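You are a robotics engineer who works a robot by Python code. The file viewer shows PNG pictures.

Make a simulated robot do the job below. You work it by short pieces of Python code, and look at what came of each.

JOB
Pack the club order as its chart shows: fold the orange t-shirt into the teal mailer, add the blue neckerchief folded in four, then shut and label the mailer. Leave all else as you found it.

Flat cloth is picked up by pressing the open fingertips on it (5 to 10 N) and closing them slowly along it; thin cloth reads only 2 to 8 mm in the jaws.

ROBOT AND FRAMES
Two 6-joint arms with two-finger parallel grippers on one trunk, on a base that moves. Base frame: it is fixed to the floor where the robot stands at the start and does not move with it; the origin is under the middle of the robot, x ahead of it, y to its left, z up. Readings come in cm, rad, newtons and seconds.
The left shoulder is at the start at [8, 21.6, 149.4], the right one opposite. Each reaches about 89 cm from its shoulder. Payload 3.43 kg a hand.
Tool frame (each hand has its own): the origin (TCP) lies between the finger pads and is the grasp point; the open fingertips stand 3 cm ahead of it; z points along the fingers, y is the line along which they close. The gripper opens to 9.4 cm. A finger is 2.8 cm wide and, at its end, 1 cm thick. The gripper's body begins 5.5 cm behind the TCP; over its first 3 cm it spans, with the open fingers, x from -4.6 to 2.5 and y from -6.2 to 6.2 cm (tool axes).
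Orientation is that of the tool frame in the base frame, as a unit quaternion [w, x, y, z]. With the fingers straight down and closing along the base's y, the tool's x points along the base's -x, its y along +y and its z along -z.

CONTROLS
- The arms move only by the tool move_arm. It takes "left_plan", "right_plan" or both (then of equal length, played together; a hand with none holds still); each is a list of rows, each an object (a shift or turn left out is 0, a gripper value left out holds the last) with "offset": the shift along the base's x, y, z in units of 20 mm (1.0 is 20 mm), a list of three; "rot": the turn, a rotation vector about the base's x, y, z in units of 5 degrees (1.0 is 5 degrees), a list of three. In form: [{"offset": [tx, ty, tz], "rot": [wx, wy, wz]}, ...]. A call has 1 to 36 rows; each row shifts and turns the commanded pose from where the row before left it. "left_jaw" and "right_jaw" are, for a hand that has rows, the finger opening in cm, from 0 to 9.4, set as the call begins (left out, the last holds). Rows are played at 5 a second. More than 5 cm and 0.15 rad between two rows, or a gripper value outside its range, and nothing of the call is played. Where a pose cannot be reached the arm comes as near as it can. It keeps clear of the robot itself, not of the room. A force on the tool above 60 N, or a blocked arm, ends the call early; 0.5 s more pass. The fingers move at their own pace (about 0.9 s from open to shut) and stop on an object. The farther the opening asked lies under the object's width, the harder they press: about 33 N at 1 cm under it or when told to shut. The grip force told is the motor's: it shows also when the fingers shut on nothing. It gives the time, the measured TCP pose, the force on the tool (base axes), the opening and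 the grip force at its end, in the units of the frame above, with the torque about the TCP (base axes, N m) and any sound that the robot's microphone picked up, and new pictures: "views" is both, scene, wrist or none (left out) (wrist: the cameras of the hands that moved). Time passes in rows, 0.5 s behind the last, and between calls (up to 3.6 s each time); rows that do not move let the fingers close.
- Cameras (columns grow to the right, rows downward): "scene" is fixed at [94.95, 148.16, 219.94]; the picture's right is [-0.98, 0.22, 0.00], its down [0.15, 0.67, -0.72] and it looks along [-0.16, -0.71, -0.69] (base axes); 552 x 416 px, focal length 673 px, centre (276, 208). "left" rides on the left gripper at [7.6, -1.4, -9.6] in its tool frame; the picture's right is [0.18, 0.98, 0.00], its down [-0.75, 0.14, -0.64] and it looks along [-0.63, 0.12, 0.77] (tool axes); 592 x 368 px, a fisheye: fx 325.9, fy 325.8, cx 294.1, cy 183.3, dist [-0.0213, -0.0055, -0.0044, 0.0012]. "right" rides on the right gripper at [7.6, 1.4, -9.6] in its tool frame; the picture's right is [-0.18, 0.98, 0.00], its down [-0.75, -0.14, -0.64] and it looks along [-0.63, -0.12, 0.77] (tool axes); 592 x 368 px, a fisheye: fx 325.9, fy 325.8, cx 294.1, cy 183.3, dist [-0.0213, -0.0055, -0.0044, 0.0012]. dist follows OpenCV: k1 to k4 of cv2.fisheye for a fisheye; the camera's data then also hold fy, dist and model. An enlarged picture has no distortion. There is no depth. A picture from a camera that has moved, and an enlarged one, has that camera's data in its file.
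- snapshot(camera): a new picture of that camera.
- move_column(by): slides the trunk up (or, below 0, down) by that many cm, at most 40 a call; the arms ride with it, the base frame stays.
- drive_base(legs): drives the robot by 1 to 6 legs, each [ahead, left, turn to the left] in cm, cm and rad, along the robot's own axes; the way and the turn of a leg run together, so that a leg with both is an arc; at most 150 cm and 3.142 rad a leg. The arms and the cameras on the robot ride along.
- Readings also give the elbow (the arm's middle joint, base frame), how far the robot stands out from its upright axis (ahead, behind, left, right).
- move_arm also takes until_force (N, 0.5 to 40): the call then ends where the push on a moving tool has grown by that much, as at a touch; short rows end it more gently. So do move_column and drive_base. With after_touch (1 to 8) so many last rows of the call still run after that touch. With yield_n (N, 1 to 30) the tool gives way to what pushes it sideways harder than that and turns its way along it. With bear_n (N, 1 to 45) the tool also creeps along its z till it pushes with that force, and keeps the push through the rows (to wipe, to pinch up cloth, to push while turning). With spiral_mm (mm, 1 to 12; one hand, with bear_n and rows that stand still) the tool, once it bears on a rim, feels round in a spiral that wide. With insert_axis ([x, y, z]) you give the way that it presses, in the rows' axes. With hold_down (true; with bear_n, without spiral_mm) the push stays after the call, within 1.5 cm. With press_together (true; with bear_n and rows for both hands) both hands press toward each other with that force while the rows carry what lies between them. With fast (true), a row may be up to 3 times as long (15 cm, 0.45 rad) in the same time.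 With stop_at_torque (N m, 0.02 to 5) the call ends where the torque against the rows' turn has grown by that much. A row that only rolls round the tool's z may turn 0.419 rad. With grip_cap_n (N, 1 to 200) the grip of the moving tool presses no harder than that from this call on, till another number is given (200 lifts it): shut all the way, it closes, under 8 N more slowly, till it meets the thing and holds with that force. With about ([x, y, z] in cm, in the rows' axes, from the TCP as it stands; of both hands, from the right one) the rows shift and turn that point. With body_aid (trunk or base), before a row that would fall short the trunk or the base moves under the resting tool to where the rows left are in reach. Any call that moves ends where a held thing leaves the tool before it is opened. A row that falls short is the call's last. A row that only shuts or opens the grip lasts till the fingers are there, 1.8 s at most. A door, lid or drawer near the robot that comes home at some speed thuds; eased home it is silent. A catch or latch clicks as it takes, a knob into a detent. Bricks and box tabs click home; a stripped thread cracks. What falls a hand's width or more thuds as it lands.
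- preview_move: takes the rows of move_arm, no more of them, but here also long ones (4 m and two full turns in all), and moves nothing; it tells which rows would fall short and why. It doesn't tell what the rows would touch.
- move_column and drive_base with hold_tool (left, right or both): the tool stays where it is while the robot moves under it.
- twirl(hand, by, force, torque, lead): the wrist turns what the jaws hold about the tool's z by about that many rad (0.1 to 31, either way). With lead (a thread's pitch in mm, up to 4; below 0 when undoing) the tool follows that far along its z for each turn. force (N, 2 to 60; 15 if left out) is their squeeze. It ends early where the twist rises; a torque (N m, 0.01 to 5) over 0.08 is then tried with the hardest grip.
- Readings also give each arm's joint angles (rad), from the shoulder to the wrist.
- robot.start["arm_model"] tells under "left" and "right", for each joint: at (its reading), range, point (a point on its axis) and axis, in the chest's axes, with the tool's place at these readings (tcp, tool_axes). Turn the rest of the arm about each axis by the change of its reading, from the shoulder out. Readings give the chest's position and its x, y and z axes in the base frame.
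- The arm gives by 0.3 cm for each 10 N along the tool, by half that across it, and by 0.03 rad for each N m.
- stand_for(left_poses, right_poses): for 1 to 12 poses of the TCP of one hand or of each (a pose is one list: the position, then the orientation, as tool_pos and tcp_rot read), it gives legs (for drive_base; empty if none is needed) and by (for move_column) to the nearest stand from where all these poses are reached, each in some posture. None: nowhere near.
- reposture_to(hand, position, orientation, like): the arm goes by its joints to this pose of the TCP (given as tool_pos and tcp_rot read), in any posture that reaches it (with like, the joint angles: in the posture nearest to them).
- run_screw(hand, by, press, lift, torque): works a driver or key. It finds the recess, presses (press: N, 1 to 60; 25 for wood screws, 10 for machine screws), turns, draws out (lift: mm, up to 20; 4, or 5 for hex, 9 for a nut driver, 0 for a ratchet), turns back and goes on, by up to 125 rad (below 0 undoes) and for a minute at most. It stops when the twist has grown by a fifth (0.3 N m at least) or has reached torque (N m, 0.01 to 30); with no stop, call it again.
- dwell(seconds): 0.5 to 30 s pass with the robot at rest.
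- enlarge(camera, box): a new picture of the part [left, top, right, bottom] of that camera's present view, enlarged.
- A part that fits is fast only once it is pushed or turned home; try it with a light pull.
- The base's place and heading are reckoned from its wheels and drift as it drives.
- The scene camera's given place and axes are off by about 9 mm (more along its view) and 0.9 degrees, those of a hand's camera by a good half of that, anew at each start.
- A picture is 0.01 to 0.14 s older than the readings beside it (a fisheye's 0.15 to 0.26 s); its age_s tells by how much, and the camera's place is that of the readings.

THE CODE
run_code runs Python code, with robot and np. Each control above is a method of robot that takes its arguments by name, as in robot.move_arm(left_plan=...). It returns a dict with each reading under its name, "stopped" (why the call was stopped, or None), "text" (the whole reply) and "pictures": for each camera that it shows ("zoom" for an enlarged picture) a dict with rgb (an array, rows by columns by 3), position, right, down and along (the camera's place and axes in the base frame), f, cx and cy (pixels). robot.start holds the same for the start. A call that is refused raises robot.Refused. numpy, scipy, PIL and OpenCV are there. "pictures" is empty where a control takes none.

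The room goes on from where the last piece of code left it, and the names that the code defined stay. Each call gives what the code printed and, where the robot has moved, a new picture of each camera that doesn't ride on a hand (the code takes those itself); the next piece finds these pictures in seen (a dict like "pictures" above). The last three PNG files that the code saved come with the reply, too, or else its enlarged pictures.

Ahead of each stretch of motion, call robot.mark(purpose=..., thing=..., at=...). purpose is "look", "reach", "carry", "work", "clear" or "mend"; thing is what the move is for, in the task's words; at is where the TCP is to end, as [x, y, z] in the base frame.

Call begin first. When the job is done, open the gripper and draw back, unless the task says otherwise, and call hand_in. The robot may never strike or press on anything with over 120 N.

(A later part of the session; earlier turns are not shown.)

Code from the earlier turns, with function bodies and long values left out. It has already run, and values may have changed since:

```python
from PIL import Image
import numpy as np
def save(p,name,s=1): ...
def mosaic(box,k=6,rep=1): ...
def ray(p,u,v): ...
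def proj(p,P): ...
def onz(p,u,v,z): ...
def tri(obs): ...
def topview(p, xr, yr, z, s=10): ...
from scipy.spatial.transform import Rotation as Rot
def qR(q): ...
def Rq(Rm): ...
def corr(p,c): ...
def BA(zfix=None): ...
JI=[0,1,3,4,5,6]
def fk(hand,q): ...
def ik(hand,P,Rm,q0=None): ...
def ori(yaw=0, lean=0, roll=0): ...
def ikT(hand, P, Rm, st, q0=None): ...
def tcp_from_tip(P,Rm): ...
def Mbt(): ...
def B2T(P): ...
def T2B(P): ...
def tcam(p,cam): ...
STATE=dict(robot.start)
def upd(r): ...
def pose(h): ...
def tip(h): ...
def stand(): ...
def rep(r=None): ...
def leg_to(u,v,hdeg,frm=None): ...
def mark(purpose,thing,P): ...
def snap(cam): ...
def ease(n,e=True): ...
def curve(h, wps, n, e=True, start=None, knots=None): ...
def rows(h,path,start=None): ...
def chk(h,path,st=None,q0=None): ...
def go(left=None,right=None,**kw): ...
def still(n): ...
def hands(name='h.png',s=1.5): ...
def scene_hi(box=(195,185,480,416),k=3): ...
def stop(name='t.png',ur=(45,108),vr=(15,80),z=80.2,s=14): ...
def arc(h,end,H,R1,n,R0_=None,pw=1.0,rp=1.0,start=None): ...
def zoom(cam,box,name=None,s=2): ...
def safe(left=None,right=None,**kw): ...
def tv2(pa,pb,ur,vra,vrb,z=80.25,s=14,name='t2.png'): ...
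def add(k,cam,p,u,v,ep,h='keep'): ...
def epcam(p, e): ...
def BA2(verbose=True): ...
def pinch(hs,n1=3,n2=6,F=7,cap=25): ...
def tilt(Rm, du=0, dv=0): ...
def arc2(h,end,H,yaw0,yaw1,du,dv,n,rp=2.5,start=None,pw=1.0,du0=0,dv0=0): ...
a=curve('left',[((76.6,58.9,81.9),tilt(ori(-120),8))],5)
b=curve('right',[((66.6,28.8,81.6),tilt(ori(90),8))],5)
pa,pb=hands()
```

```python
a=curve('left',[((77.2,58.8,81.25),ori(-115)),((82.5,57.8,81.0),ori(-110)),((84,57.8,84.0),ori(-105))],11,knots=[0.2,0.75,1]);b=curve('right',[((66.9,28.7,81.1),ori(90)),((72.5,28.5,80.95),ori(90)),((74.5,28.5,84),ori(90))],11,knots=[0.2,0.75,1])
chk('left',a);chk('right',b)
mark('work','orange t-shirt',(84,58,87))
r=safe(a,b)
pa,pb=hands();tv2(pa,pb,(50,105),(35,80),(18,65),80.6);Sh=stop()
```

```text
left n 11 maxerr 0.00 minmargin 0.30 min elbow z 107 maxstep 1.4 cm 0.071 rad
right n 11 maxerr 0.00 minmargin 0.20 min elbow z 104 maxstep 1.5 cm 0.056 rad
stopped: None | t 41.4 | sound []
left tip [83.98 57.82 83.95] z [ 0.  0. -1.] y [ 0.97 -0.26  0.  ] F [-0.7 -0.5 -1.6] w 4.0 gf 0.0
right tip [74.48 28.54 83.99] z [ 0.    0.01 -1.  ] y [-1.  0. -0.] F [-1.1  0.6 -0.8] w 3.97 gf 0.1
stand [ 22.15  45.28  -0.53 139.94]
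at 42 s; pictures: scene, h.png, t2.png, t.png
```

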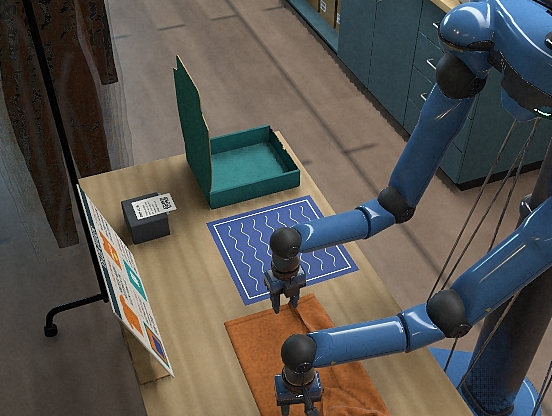

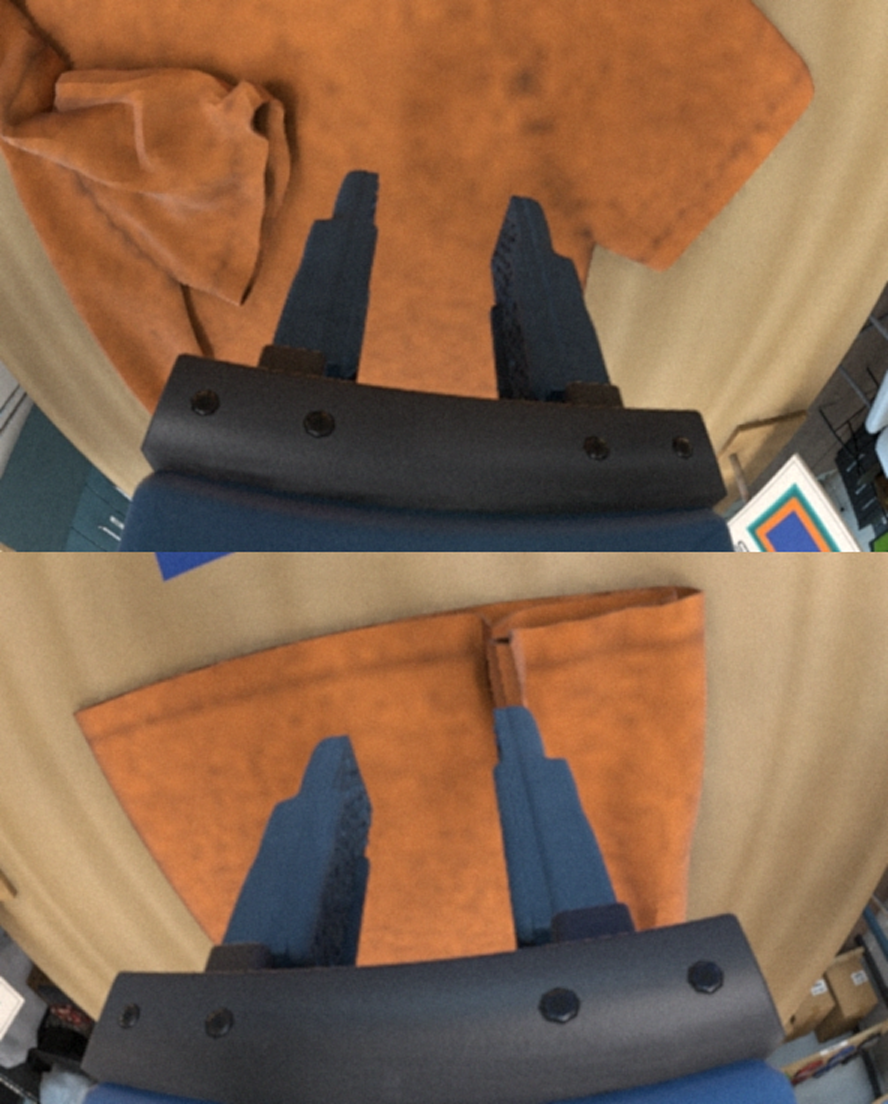

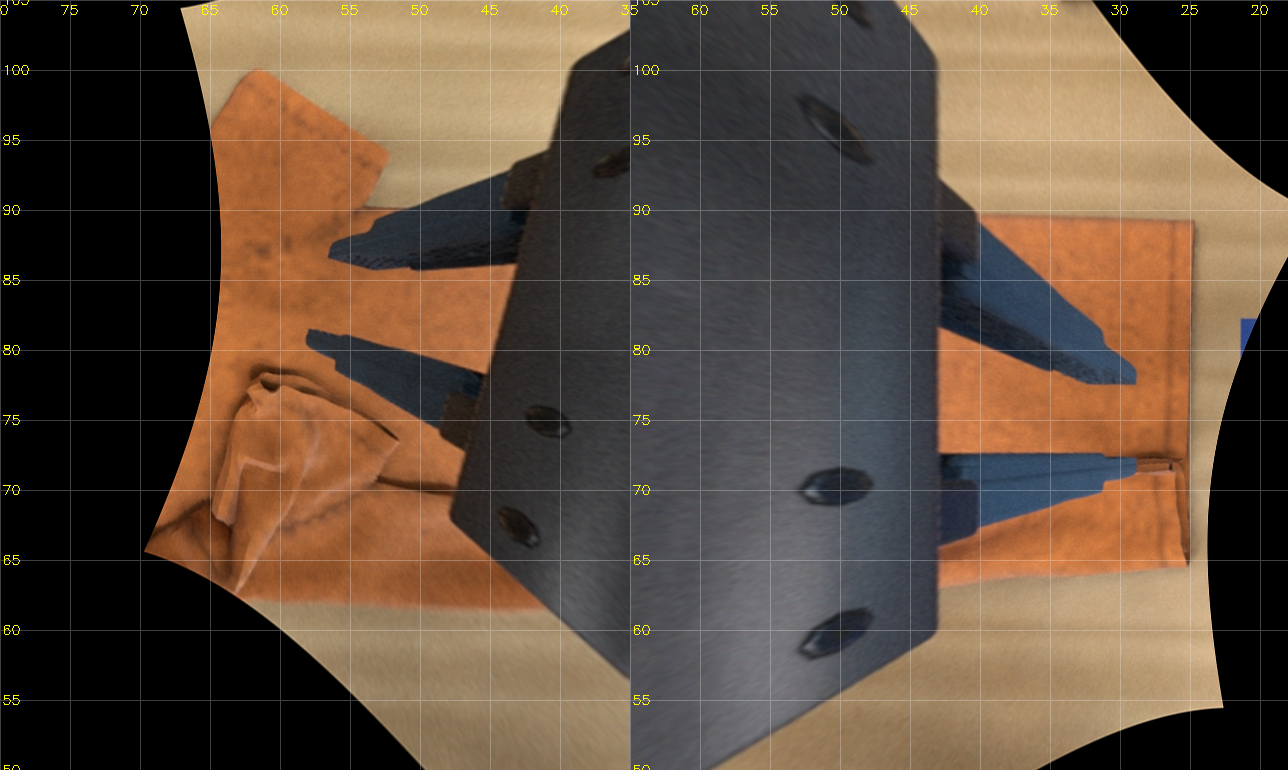

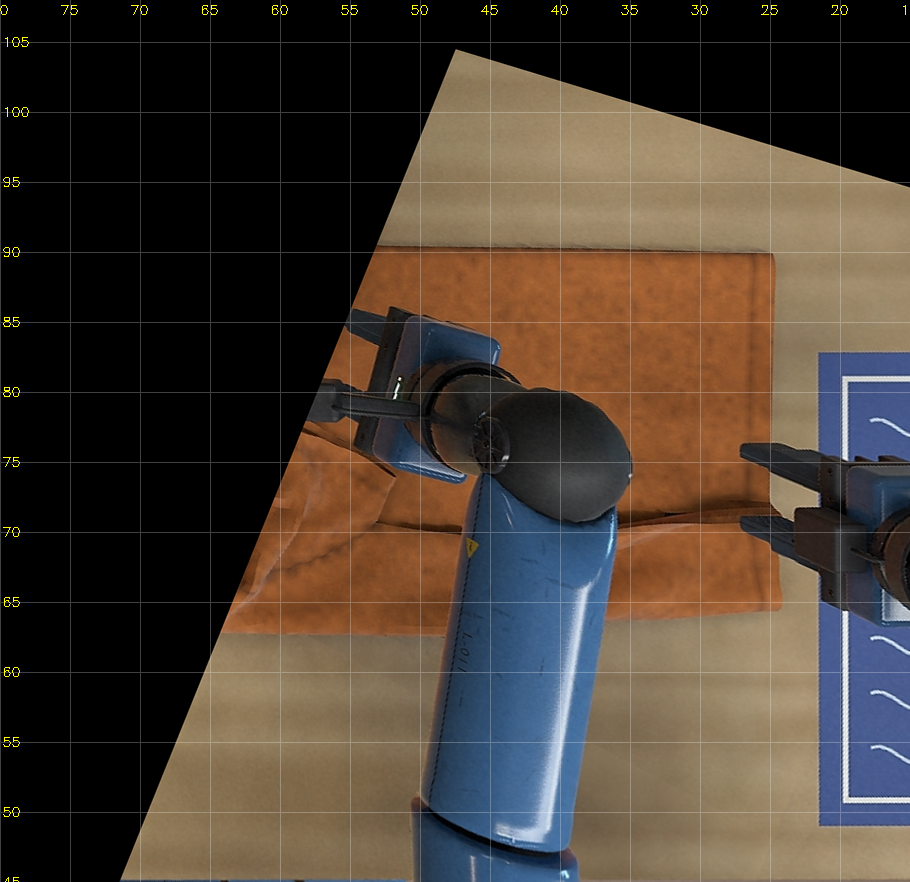

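```python
z=zoom('left',(0,0,300,60),'z1.png',1.5)
print({k:v for k,v in z.items() if k!='rgb'},z['rgb'].shape)
z2=zoom('left',(290,0,590,60),'z2.png',1.5)
a=topview(tcam(z,'left'),(55,105),(45,80),80.6,16);b=topview(tcam(z2,'left'),(55,105),(45,80),80.3,16)
Image.fromarray(np.hstack([a,b])).save('t.png')
```

```text
{'position': array([71.65, 78.75, 96.57]), 'right': array([0.9949, 0.1004, 0.0072]), 'down': array([ 0.0725, -0.7638,  0.6414]), 'along': array([ 0.0699, -0.6376, -0.7672]), 'f': 344.3, 'cx': 584.7, 'cy': 546.8, 'age_s': 0.201} (592, 592, 3)
at 42 s; pictures: z1.png, z2.png, t.png
```

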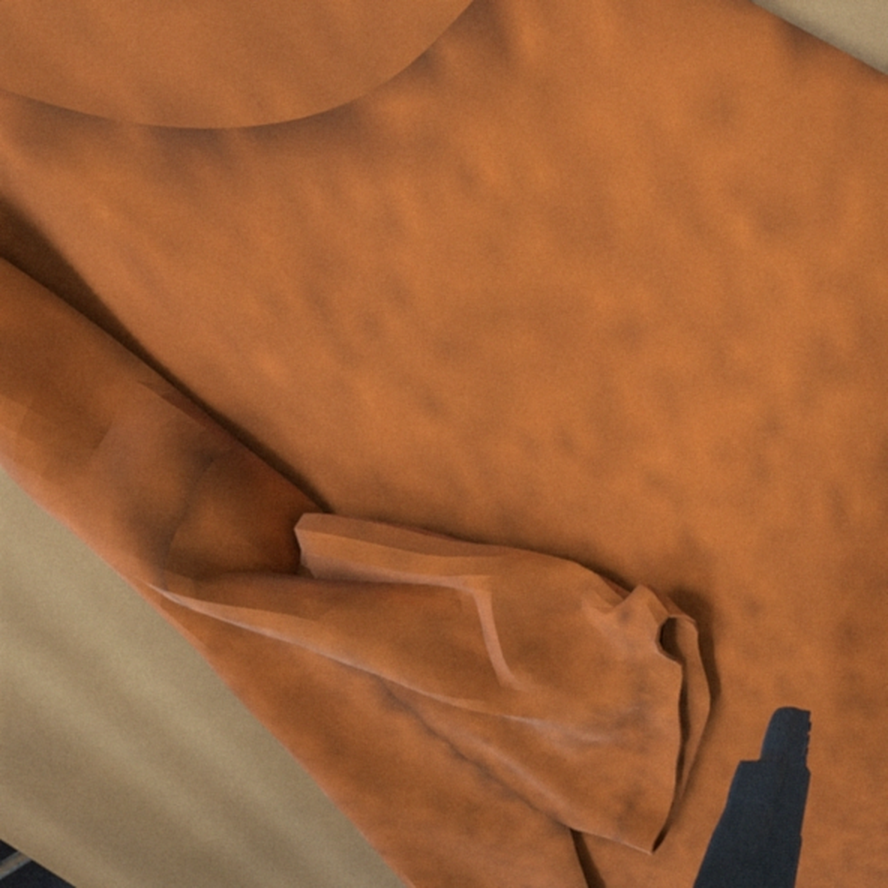

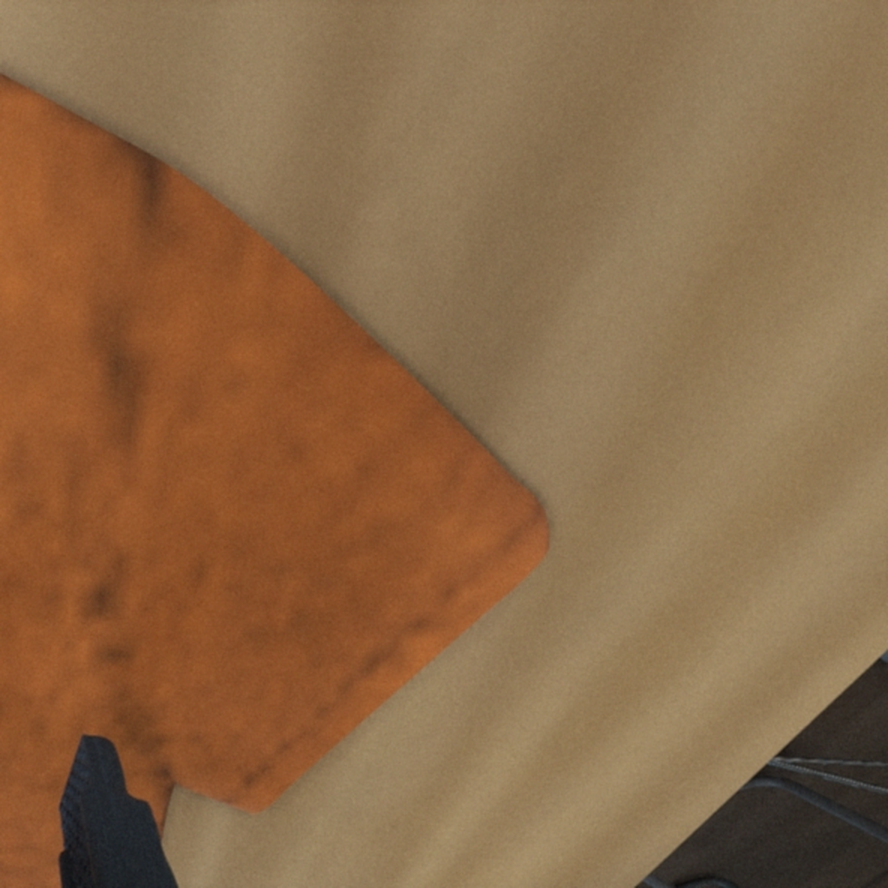

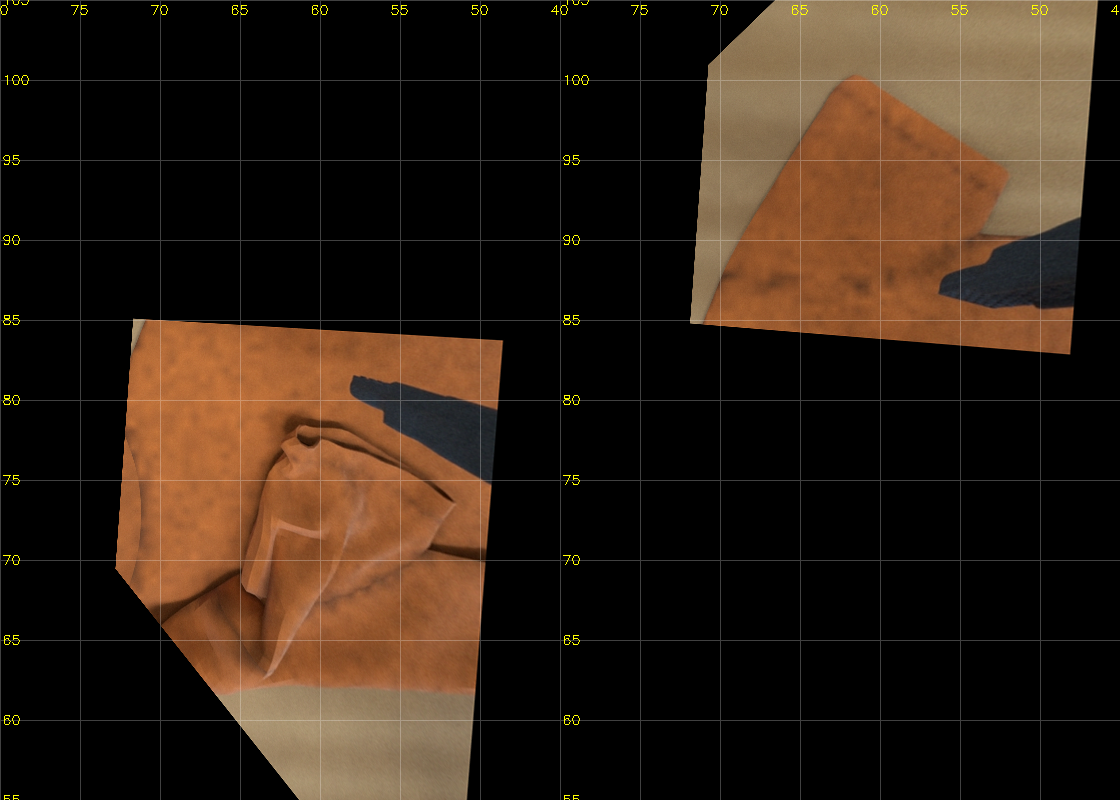

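```python
def chk2(h,path,st,q0=None,show=False):
    q=STATE[h+'_joint angles'] if q0 is None else q0;out=[];E=[];M=[]
    for T,Rn in path:
        q,e,mg,pts=ikT(h,T-3*Rn[:,2],Rn,st,q);E.append(e);M.append(mg);out.append((q,pts))
        if show:print(np.round(T,1),'e %.1f mg %.2f'%(e,mg),q[JI].round(2),pts[3].round(0))
    print(h,st,'maxerr %.2f minmargin %.2f min elbow z %.0f'%(max(E),min(M),min(o[1][3][2] for o in out)))
    return out
for cz in (126,128,130):
    st=(27,40,0,cz)
    a=[(np.array([96.4,59.5,80.2]),ori(-123))]+arc2('left',(68.5,59.5,82.3),9,-123,-57,-40,0,12,rp=0.8,start=(96.4,59.5,80.2))
    b=[(np.array([87.8,28.6,80.2]),ori(90))]+arc2('right',(79,28.6,81.8),3,90,90,-40,0,12,rp=0.8,start=(87.8,28.6,80.2))
    chk2('left',a,st,show=cz==128);chk2('right',b,st,show=cz==128)
    chk2('left',[(np.array([89,53,84.]),ori(-105))],st);chk2('right',[(np.array([79.5,23.5,84.]),ori(90))],st)
```

```text
left (27, 40, 0, 126) maxerr 0.00 minmargin 0.05 min elbow z 90
right (27, 40, 0, 126) maxerr 0.00 minmargin 0.12 min elbow z 90
left (27, 40, 0, 126) maxerr 0.00 minmargin 0.04 min elbow z 99
right (27, 40, 0, 126) maxerr 2.79 minmargin 0.00 min elbow z 92
[96.4 59.5 80.2] e 0.0 mg 0.42 [-0.03  0.85  0.74 -0.   -1.59 -2.11] [ 65.  61. 107.]
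[95.9 59.5 81.4] e 0.0 mg 0.36 [-0.03  0.76  0.94 -0.   -1.65 -2.06] [ 63.  61. 104.]
[94.7 59.5 83.3] e 0.0 mg 0.29 [-0.04  0.67  1.16 -0.   -1.72 -1.99] [ 60.  61. 102.]
[92.9 59.5 85.5] e 0.0 mg 0.22 [-0.04  0.58  1.39 -0.01 -1.78 -1.89] [ 58.  61. 100.]
[90.1 59.5 87.7] e 0.0 mg 0.16 [-0.04  0.48  1.62 -0.01 -1.85 -1.78] [55. 61. 98.]
[86.5 59.5 89.4] e 0.0 mg 0.12 [-0.05  0.37  1.85 -0.02 -1.89 -1.66] [51. 61. 95.]
[82.4 59.5 90.2] e 0.0 mg 0.11 [-0.05  0.24  2.06 -0.02 -1.89 -1.53] [47. 61. 94.]
[78.4 59.5 90. ] e 0.0 mg 0.16 [-0.06  0.09  2.22 -0.03 -1.84 -1.4 ] [42. 61. 92.]
[74.8 59.5 88.9] e 0.0 mg 0.23 [-0.07 -0.07  2.33 -0.04 -1.73 -1.27] [36. 61. 92.]
[72.  59.5 87.1] e 0.0 mg 0.18 [-0.09 -0.22  2.39 -0.05 -1.58 -1.14] [31. 62. 92.]
[70.2 59.5 85.1] e 0.0 mg 0.18 [-0.1  -0.34  2.39 -0.06 -1.42 -1.03] [26. 62. 93.]
[69.  59.5 83.4] e 0.0 mg 0.19 [-0.11 -0.42  2.37 -0.07 -1.28 -0.94] [24. 63. 93.]
[68.5 59.5 82.3] e 0.0 mg 0.22 [-0.11 -0.46  2.35 -0.08 -1.19 -0.88] [22. 63. 94.]
left (27, 40, 0, 128) maxerr 0.00 minmargin 0.11 min elbow z 92
[87.8 28.6 80.2] e 0.0 mg 0.18 [-0.19  0.55  1.28  0.   -1.83 -1.38] [57. 23. 99.]
[87.6 28.6 80.6] e 0.0 mg 0.19 [-0.2   0.51  1.36 -0.01 -1.82 -1.38] [55. 23. 98.]
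[87.3 28.6 81.3] e 0.0 mg 0.20 [-0.2   0.46  1.46 -0.02 -1.81 -1.38] [54. 22. 97.]
[86.7 28.6 82.1] e 0.0 mg 0.22 [-0.21  0.41  1.56 -0.04 -1.79 -1.37] [52. 22. 96.]
[85.8 28.6 82.9] e 0.0 mg 0.24 [-0.22  0.35  1.67 -0.06 -1.77 -1.37] [50. 22. 95.]
[84.7 28.6 83.6] e 0.0 mg 0.27 [-0.24  0.28  1.78 -0.08 -1.74 -1.36] [48. 22. 94.]
[83.4 28.6 84. ] e 0.0 mg 0.31 [-0.25  0.21  1.88 -0.1  -1.69 -1.35] [46. 21. 93.]
[82.1 28.6 84.1] e 0.0 mg 0.38 [-0.27  0.13  1.95 -0.12 -1.63 -1.33] [43. 21. 93.]
[81.  28.6 83.8] e 0.0 mg 0.45 [-0.29  0.06  2.01 -0.15 -1.55 -1.32] [41. 20. 92.]
[80.1 28.6 83.3] e 0.0 mg 0.52 [-0.31 -0.    2.04 -0.17 -1.47 -1.3 ] [38. 20. 92.]
[79.5 28.6 82.7] e 0.0 mg 0.51 [-0.32 -0.05  2.05 -0.19 -1.39 -1.28] [37. 19. 92.]
[79.2 28.6 82.2] e 0.0 mg 0.51 [-0.33 -0.09  2.06 -0.21 -1.33 -1.26] [35. 19. 92.]
[79.  28.6 81.8] e 0.0 mg 0.51 [-0.34 -0.11  2.05 -0.22 -1.28 -1.24] [35. 18. 92.]
right (27, 40, 0, 128) maxerr 0.00 minmargin 0.18 min elbow z 92
left (27, 40, 0, 128) maxerr 0.00 minmargin 0.09 min elbow z 100
right (27, 40, 0, 128) maxerr 1.66 minmargin 0.00 min elbow z 95
left (27, 40, 0, 130) maxerr 0.00 minmargin 0.18 min elbow z 94
right (27, 40, 0, 130) maxerr 0.00 minmargin 0.23 min elbow z 94
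left (27, 40, 0, 130) maxerr 0.00 minmargin 0.15 min elbow z 102
right (27, 40, 0, 130) maxerr 0.50 minmargin 0.00 min elbow z 97
at 42 s; pictures: none, as the robot has not moved
```

```python
mark('reach','orange t-shirt',(96.4,59.5,83.2))
r=upd(robot.drive_base(legs=[leg_to(27,40.5,0)]));rep(r)
a=curve('left',[((96.3,59.5,92.7),ori(-123))],7);b=curve('right',[((87.7,28.6,92.7),ori(90))],7)
chk('left',a);chk('right',b)
r=safe(a,b,left_jaw=2.8,right_jaw=2.8)
r=upd(robot.move_column(by=-10));rep(r)
pa,pb=hands();tv2(pa,pb,(55,110),(35,80),(5,55),80.3);Sh=stop()
```

```text
stopped: None | t 43.5 | sound []
left tip [88.88 53.47 83.91] z [ 0.  0. -1.] y [ 0.97 -0.25  0.  ] F [0.3 0.2 0.2] w 4.0 gf 0.0
right tip [79.53 24.14 83.91] z [-0.    0.01 -1.  ] y [-1.   -0.01  0.  ] F [-1.4  0.2 -0.1] w 3.97 gf 0.0
stand [ 27.37  40.53   0.04 139.94]
left n 7 maxerr 0.00 minmargin 0.38 min elbow z 112 maxstep 2.4 cm 0.061 rad
right n 7 maxerr 0.00 minmargin 0.15 min elbow z 106 maxstep 2.4 cm 0.002 rad
stopped: None | t 45.8 | sound []
left tip [96.21 59.59 92.75] z [ 0. -0. -1.] y [ 0.84 -0.54  0.  ] F [-0.5 -0.1 -0.3] w 2.8 gf 0.0
right tip [87.58 28.73 92.79] z [ 0.  0. -1.] y [-1. -0. -0.] F [0.  1.2 0.6] w 2.8 gf 0.0
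stand [ 27.34  40.55   0.16 139.94]
stopped: None | t 47.5 | sound []
left tip [96.23 59.53 82.85] z [ 0.   -0.01 -1.  ] y [ 0.84 -0.54  0.  ] F [-0.1 -0.2  0.1] w 2.8 gf 0.1
right tip [87.59 28.68 82.89] z [ 0.  0. -1.] y [-1. -0. -0.] F [-0.8  0.   0.3] w 2.8 gf 0.0
stand [ 27.34  40.55   0.16 129.96]
at 48 s; pictures: scene, h.png, t2.png, t.png
```

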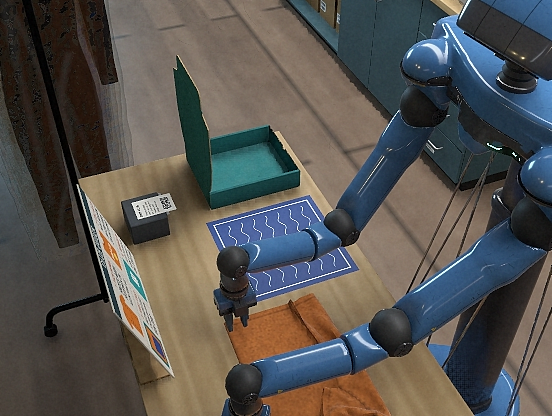

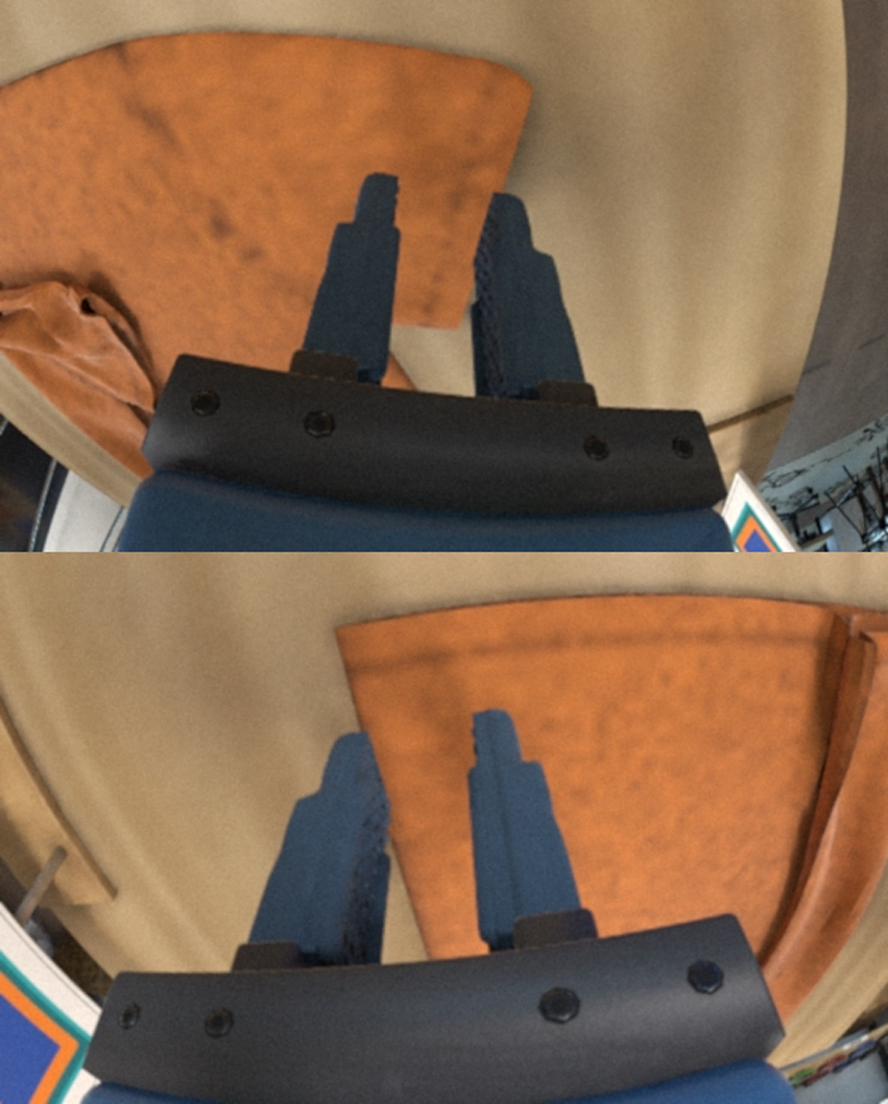

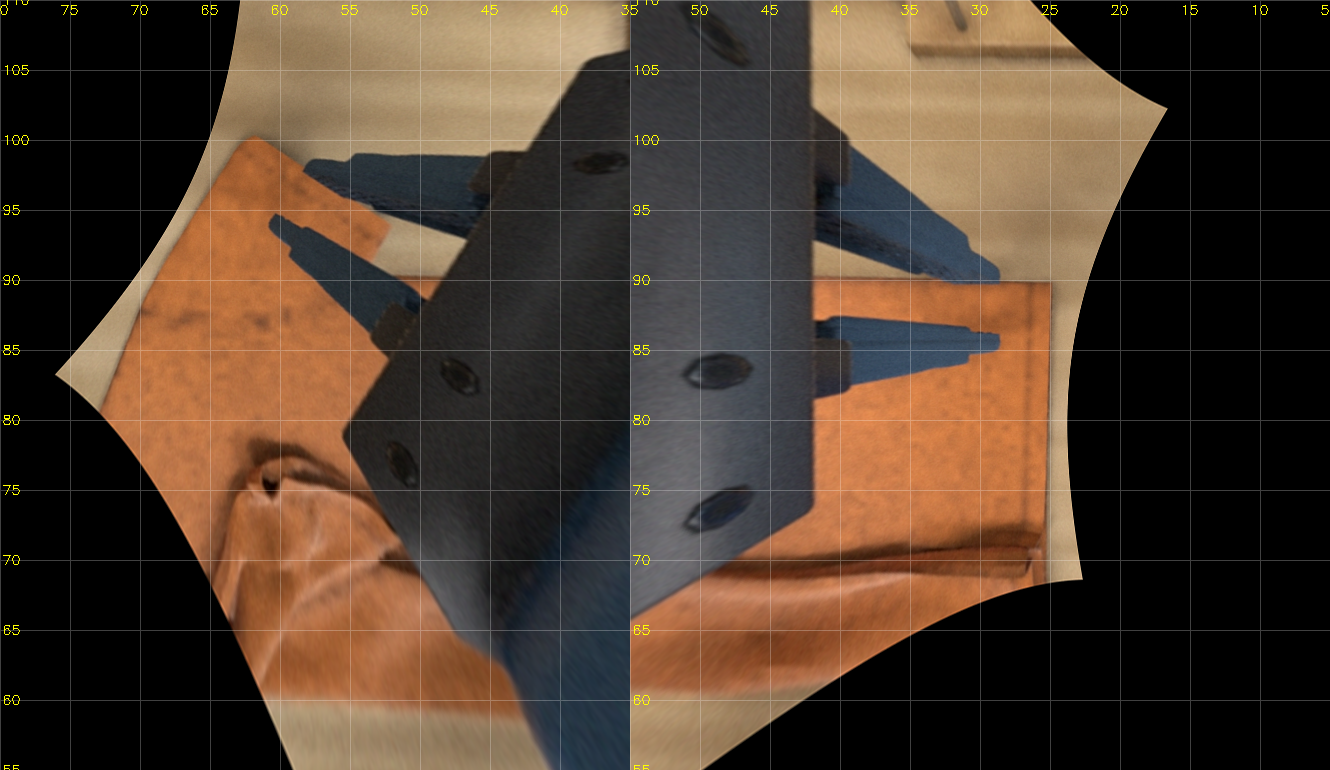

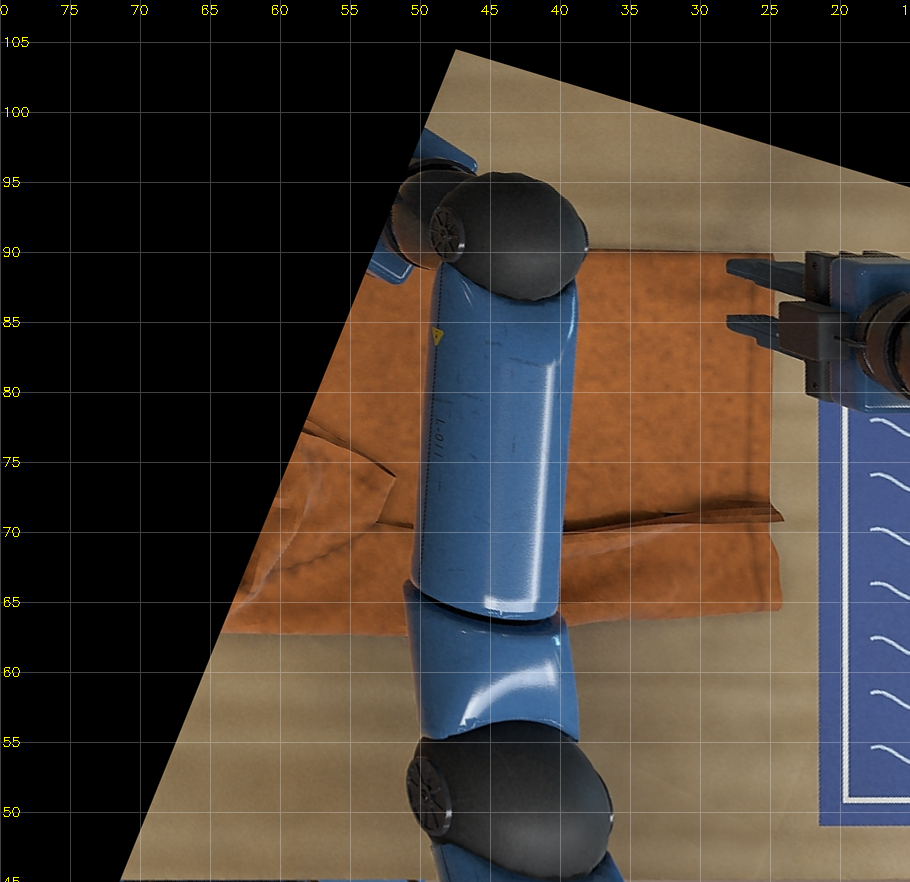

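```python
def pinch(shifts,n1=3,F=7,cap=25,n2=5):
    hs=list(shifts)
    if n1:
        r=upd(robot.move_arm(bear_n=F,**{h+'_plan':still(n1) for h in hs}));rep(r)
    k={}
    for h in hs:
        d=(np.array(list(shifts[h])+[0.])@Mbt())/2/n2
        k[h+'_plan']=[{'offset':[float(x) for x in d],'rot':[0,0,0]} for _ in range(n2)]+still(1);k[h+'_jaw']=0
    r=upd(robot.move_arm(bear_n=F,grip_cap_n=cap,**k));rep(r);return r
a=curve('left',[((96.7,59.45,81.2),ori(-123)),((96.7,59.45,80.1),ori(-123))],5);b=curve('right',[((88.2,28.3,81.2),ori(90)),((88.2,28.3,80.1),ori(90))],5)
r=safe(a,b)
pinch({'left':(-0.85,0.55),'right':(-1.0,0)})
pa,pb=hands();tv2(pa,pb,(55,110),(35,80),(5,55),80.3)
```

```text
stopped: None | t 49.1 | sound []
left tip [96.76 59.45 80.29] z [ 0.  0. -1.] y [ 0.84 -0.54 -0.  ] F [-1.1  1.5  4.3] w 2.78 gf 0.1
right tip [88.18 28.35 80.22] z [ 0. -0. -1.] y [-1. -0. -0.] F [-0.5  0.3  5.6] w 2.78 gf 0.1
stand [ 27.34  40.55   0.16 129.98]
stopped: None | t 50.0 | sound []
left tip [96.75 59.46 80.26] z [ 0.    0.01 -1.  ] y [ 0.84 -0.54 -0.  ] F [-1.6  1.6  6.9] w 2.78 gf 0.0
right tip [88.17 28.36 80.22] z [ 0.  0. -1.] y [-1. -0. -0.] F [0.  0.1 5.8] w 2.78 gf 0.2
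stand [ 27.34  40.55   0.16 129.97]
stopped: None | t 51.6 | sound []
left tip [96.   59.92 80.25] z [ 0.  0. -1.] y [ 0.84 -0.55  0.  ] F [ 3.6 -0.8  7.4] w 0.38 gf 33.2
right tip [87.29 28.33 80.22] z [ 0.01 -0.   -1.  ] y [-1.   -0.   -0.01] F [0.3 0.1 8.6] w 0.19 gf 33.3
stand [ 27.34  40.55   0.04 129.97]
at 52 s; pictures: scene, h.png, t2.png
```

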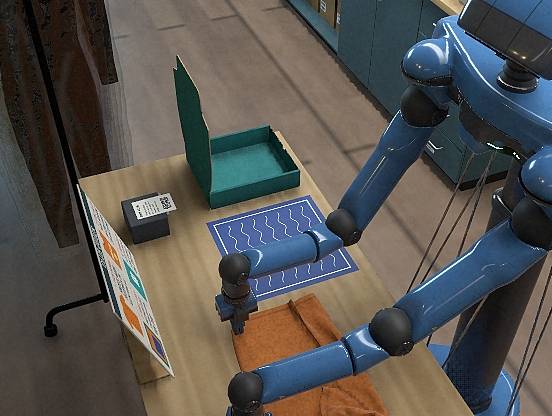

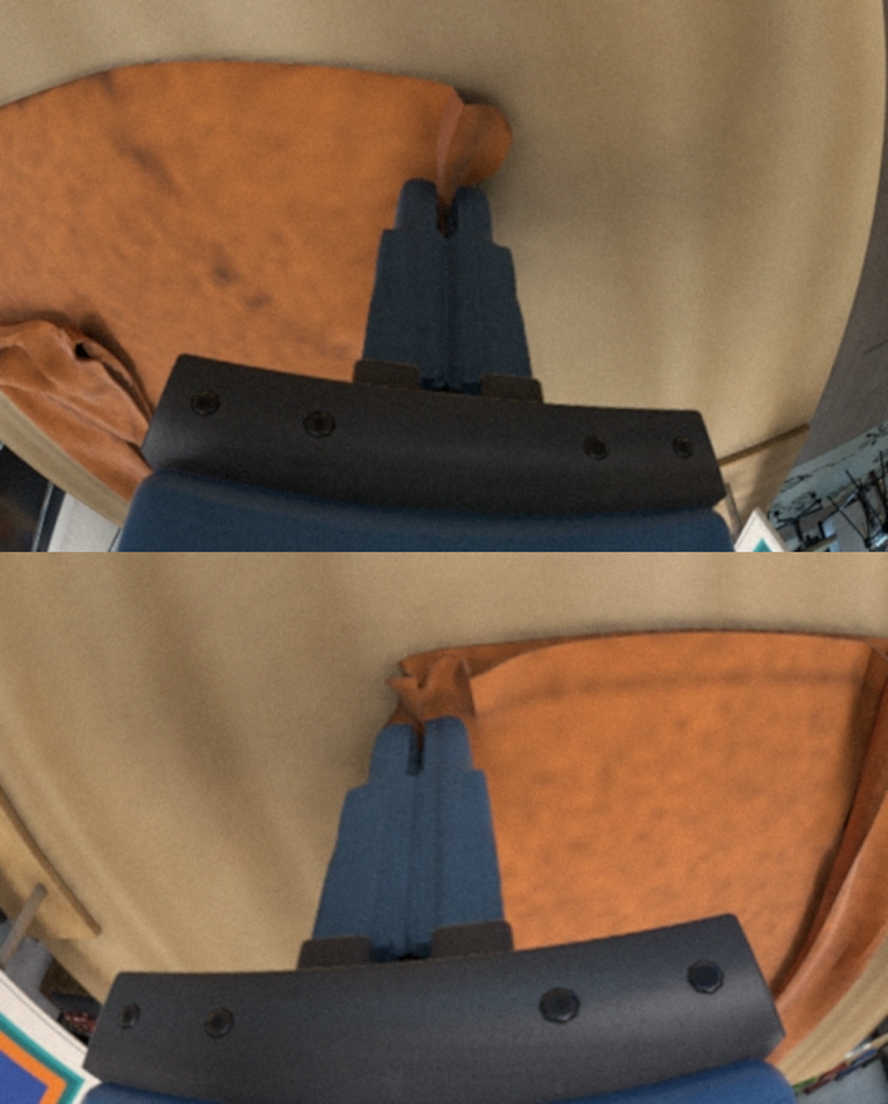

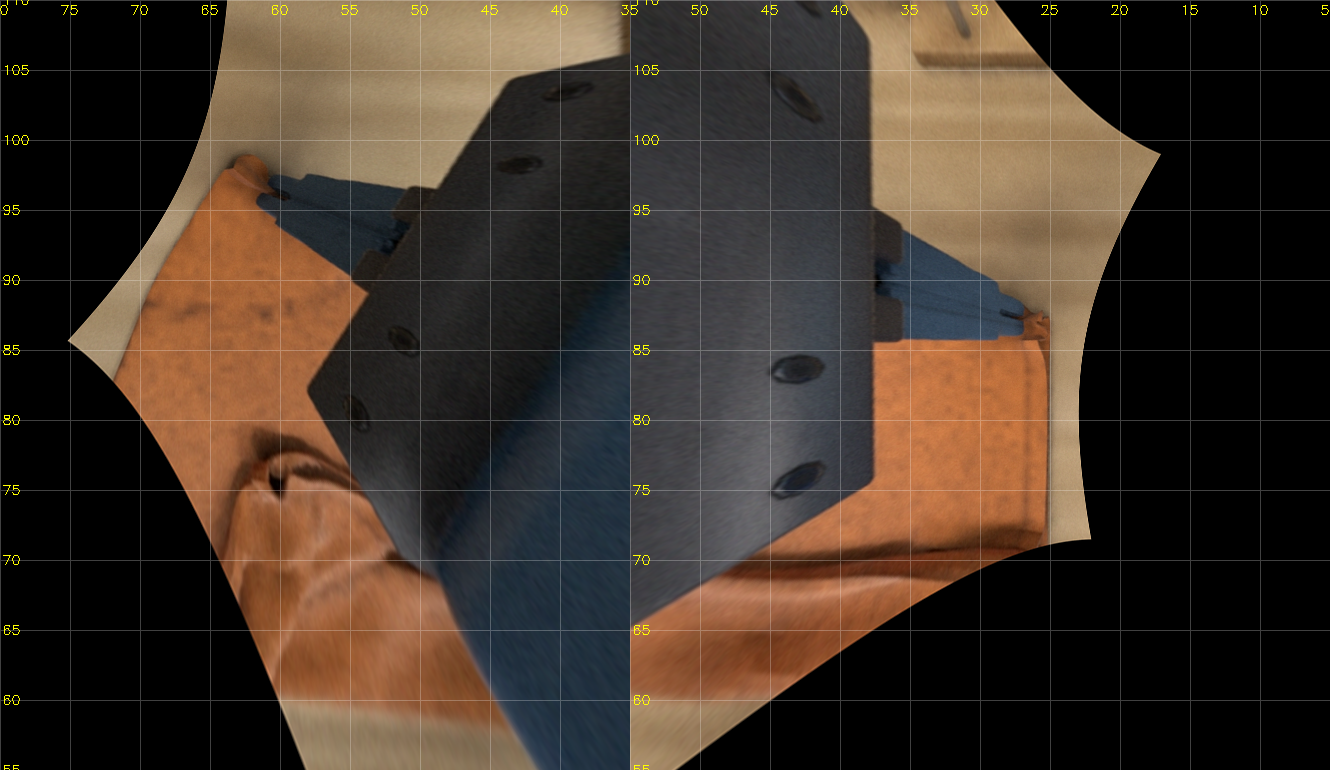

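```python
a=arc2('left',(70.2,60.2,83.2),8.6,-123,-57,-42,0,16,rp=0.9);b=arc2('right',(78.9,28.3,81.9),2.8,90,90,-42,0,16,rp=0.9)
chk('left',a);chk('right',b)
mark('work','orange t-shirt',(68.2,60.2,85.4))
r=safe(a,b)
pa,pb=hands();tv2(pa,pb,(55,100),(35,80),(18,60),80.6);Sh=stop()
```

```text
left n 16 maxerr 0.00 minmargin 0.16 min elbow z 94 maxstep 3.0 cm 0.112 rad
right n 16 maxerr 0.00 minmargin 0.22 min elbow z 94 maxstep 1.1 cm 0.059 rad
stopped: None | t 55.5 | sound []
left tip [69.97 60.29 82.75] z [ 0.67 -0.01 -0.75] y [0.63 0.55 0.56] F [ 1.2 -0.4  1.1] w 0.38 gf 33.4
right tip [78.79 28.28 81.53] z [ 0.67  0.   -0.74] y [-0.74  0.   -0.67] F [-1.5  1.2  0.6] w 0.18 gf 32.9
stand [ 27.34  40.55   0.16 129.97]
at 56 s; pictures: scene, h.png, t2.png, t.png
```

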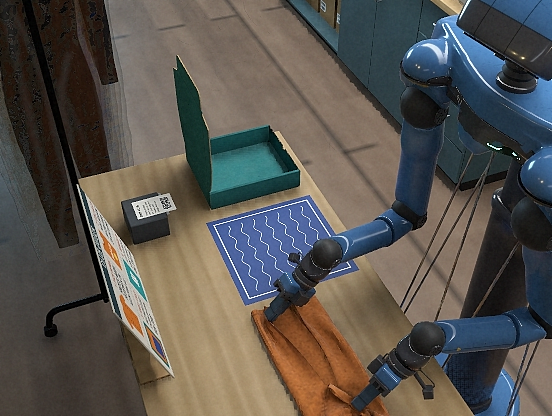

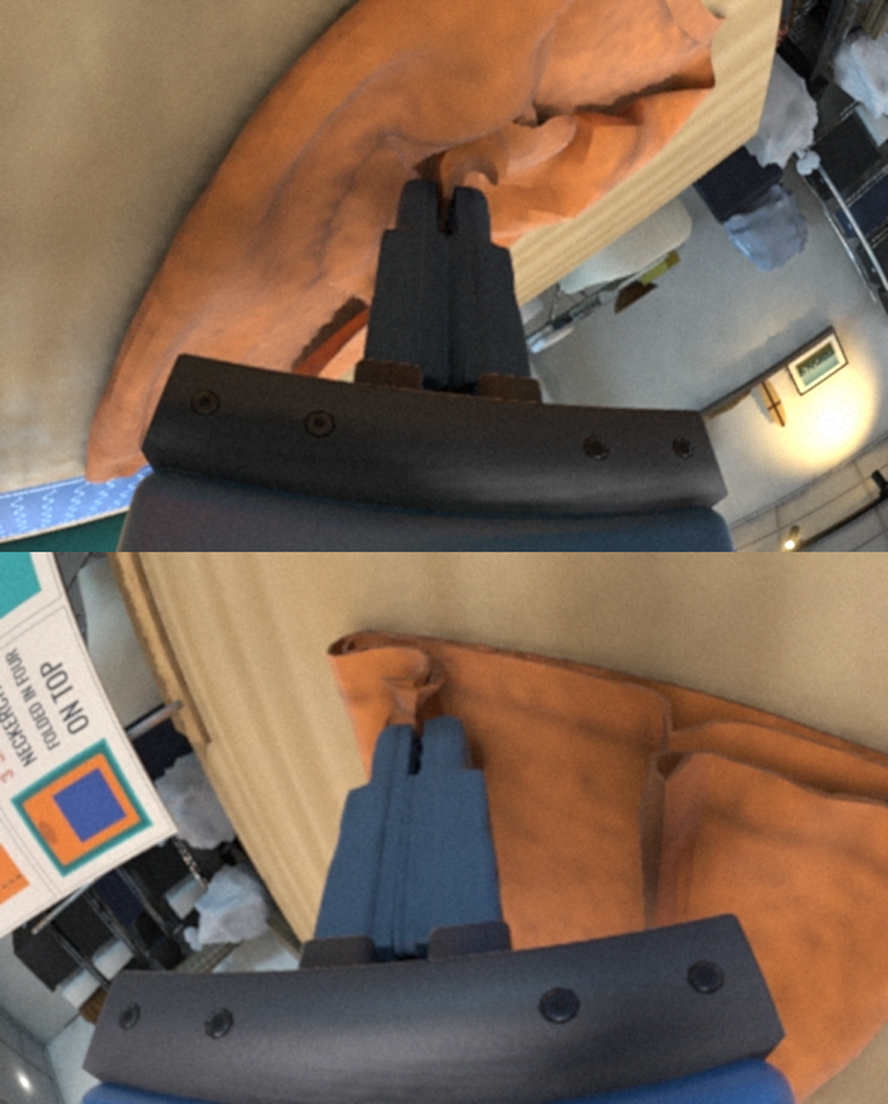

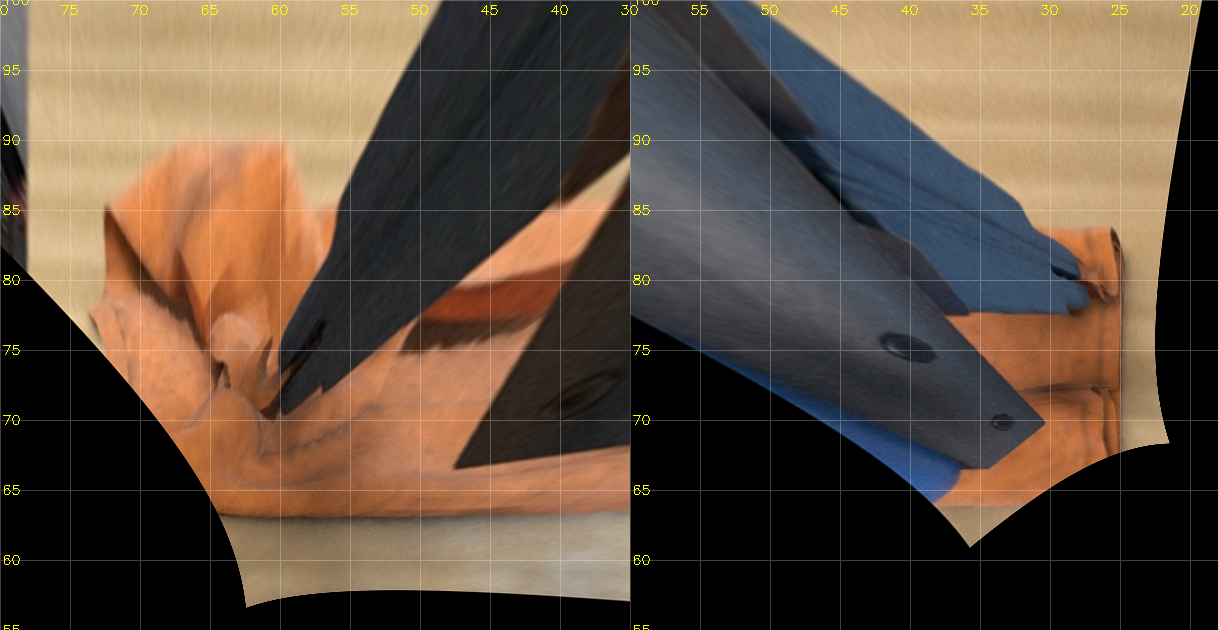

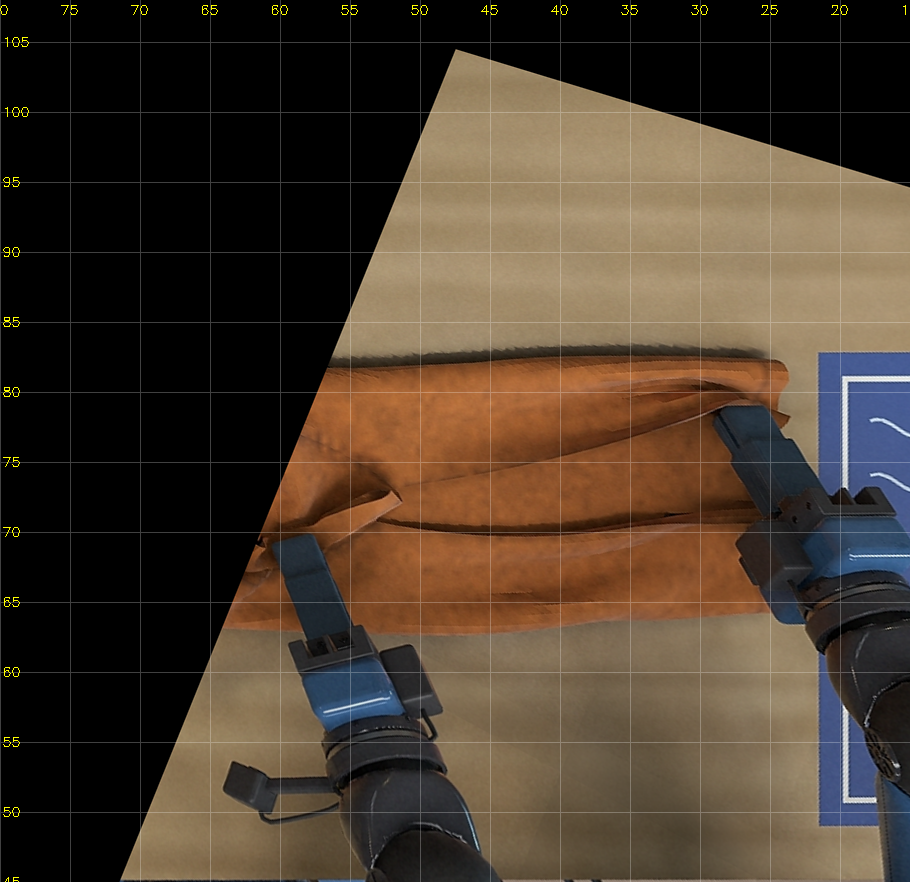

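```python
Ra=pose('left')[1];Rb=pose('right')[1]
a=curve('left',[((69.8,60.2,82.8),Ra),((66.8,58.8,82.5),tilt(ori(-57),-36)),((64.5,58,85),tilt(ori(-52),-30))],10,knots=[0.25,0.7,1],e=False)
b=curve('right',[((78.7,28.3,81.6),Rb),((75.2,28.3,81.5),tilt(ori(90),-36)),((73.5,28.3,84.5),tilt(ori(85),-30))],10,knots=[0.25,0.7,1],e=False)
chk('left',a);chk('right',b)
mark('clear','orange t-shirt',(63,58,87.5))
r=safe(a,b,left_jaw=1.5,right_jaw=1.4)
pa,pb=hands();Sh=stop();Image.fromarray(mosaic([235,280,400,416],6)).save('m.png')
```

```text
left n 10 maxerr 0.00 minmargin 0.12 min elbow z 96 maxstep 1.4 cm 0.045 rad
right n 10 maxerr 0.00 minmargin 0.36 min elbow z 94 maxstep 1.5 cm 0.045 rad
stopped: None | t 58.8 | sound []
left tip [64.52 58.02 84.95] z [ 0.5   0.   -0.87] y [0.68 0.62 0.39] F [ 0.7  1.5 -0.9] w 1.47 gf 0.1
right tip [73.48 28.32 84.49] z [ 0.5  -0.01 -0.87] y [-0.86  0.09 -0.5 ] F [-1.7 -0.3  0.6] w 1.38 gf 0.1
stand [ 27.34  40.55   0.16 129.96]
at 59 s; pictures: scene, h.png, t.png, m.png
```

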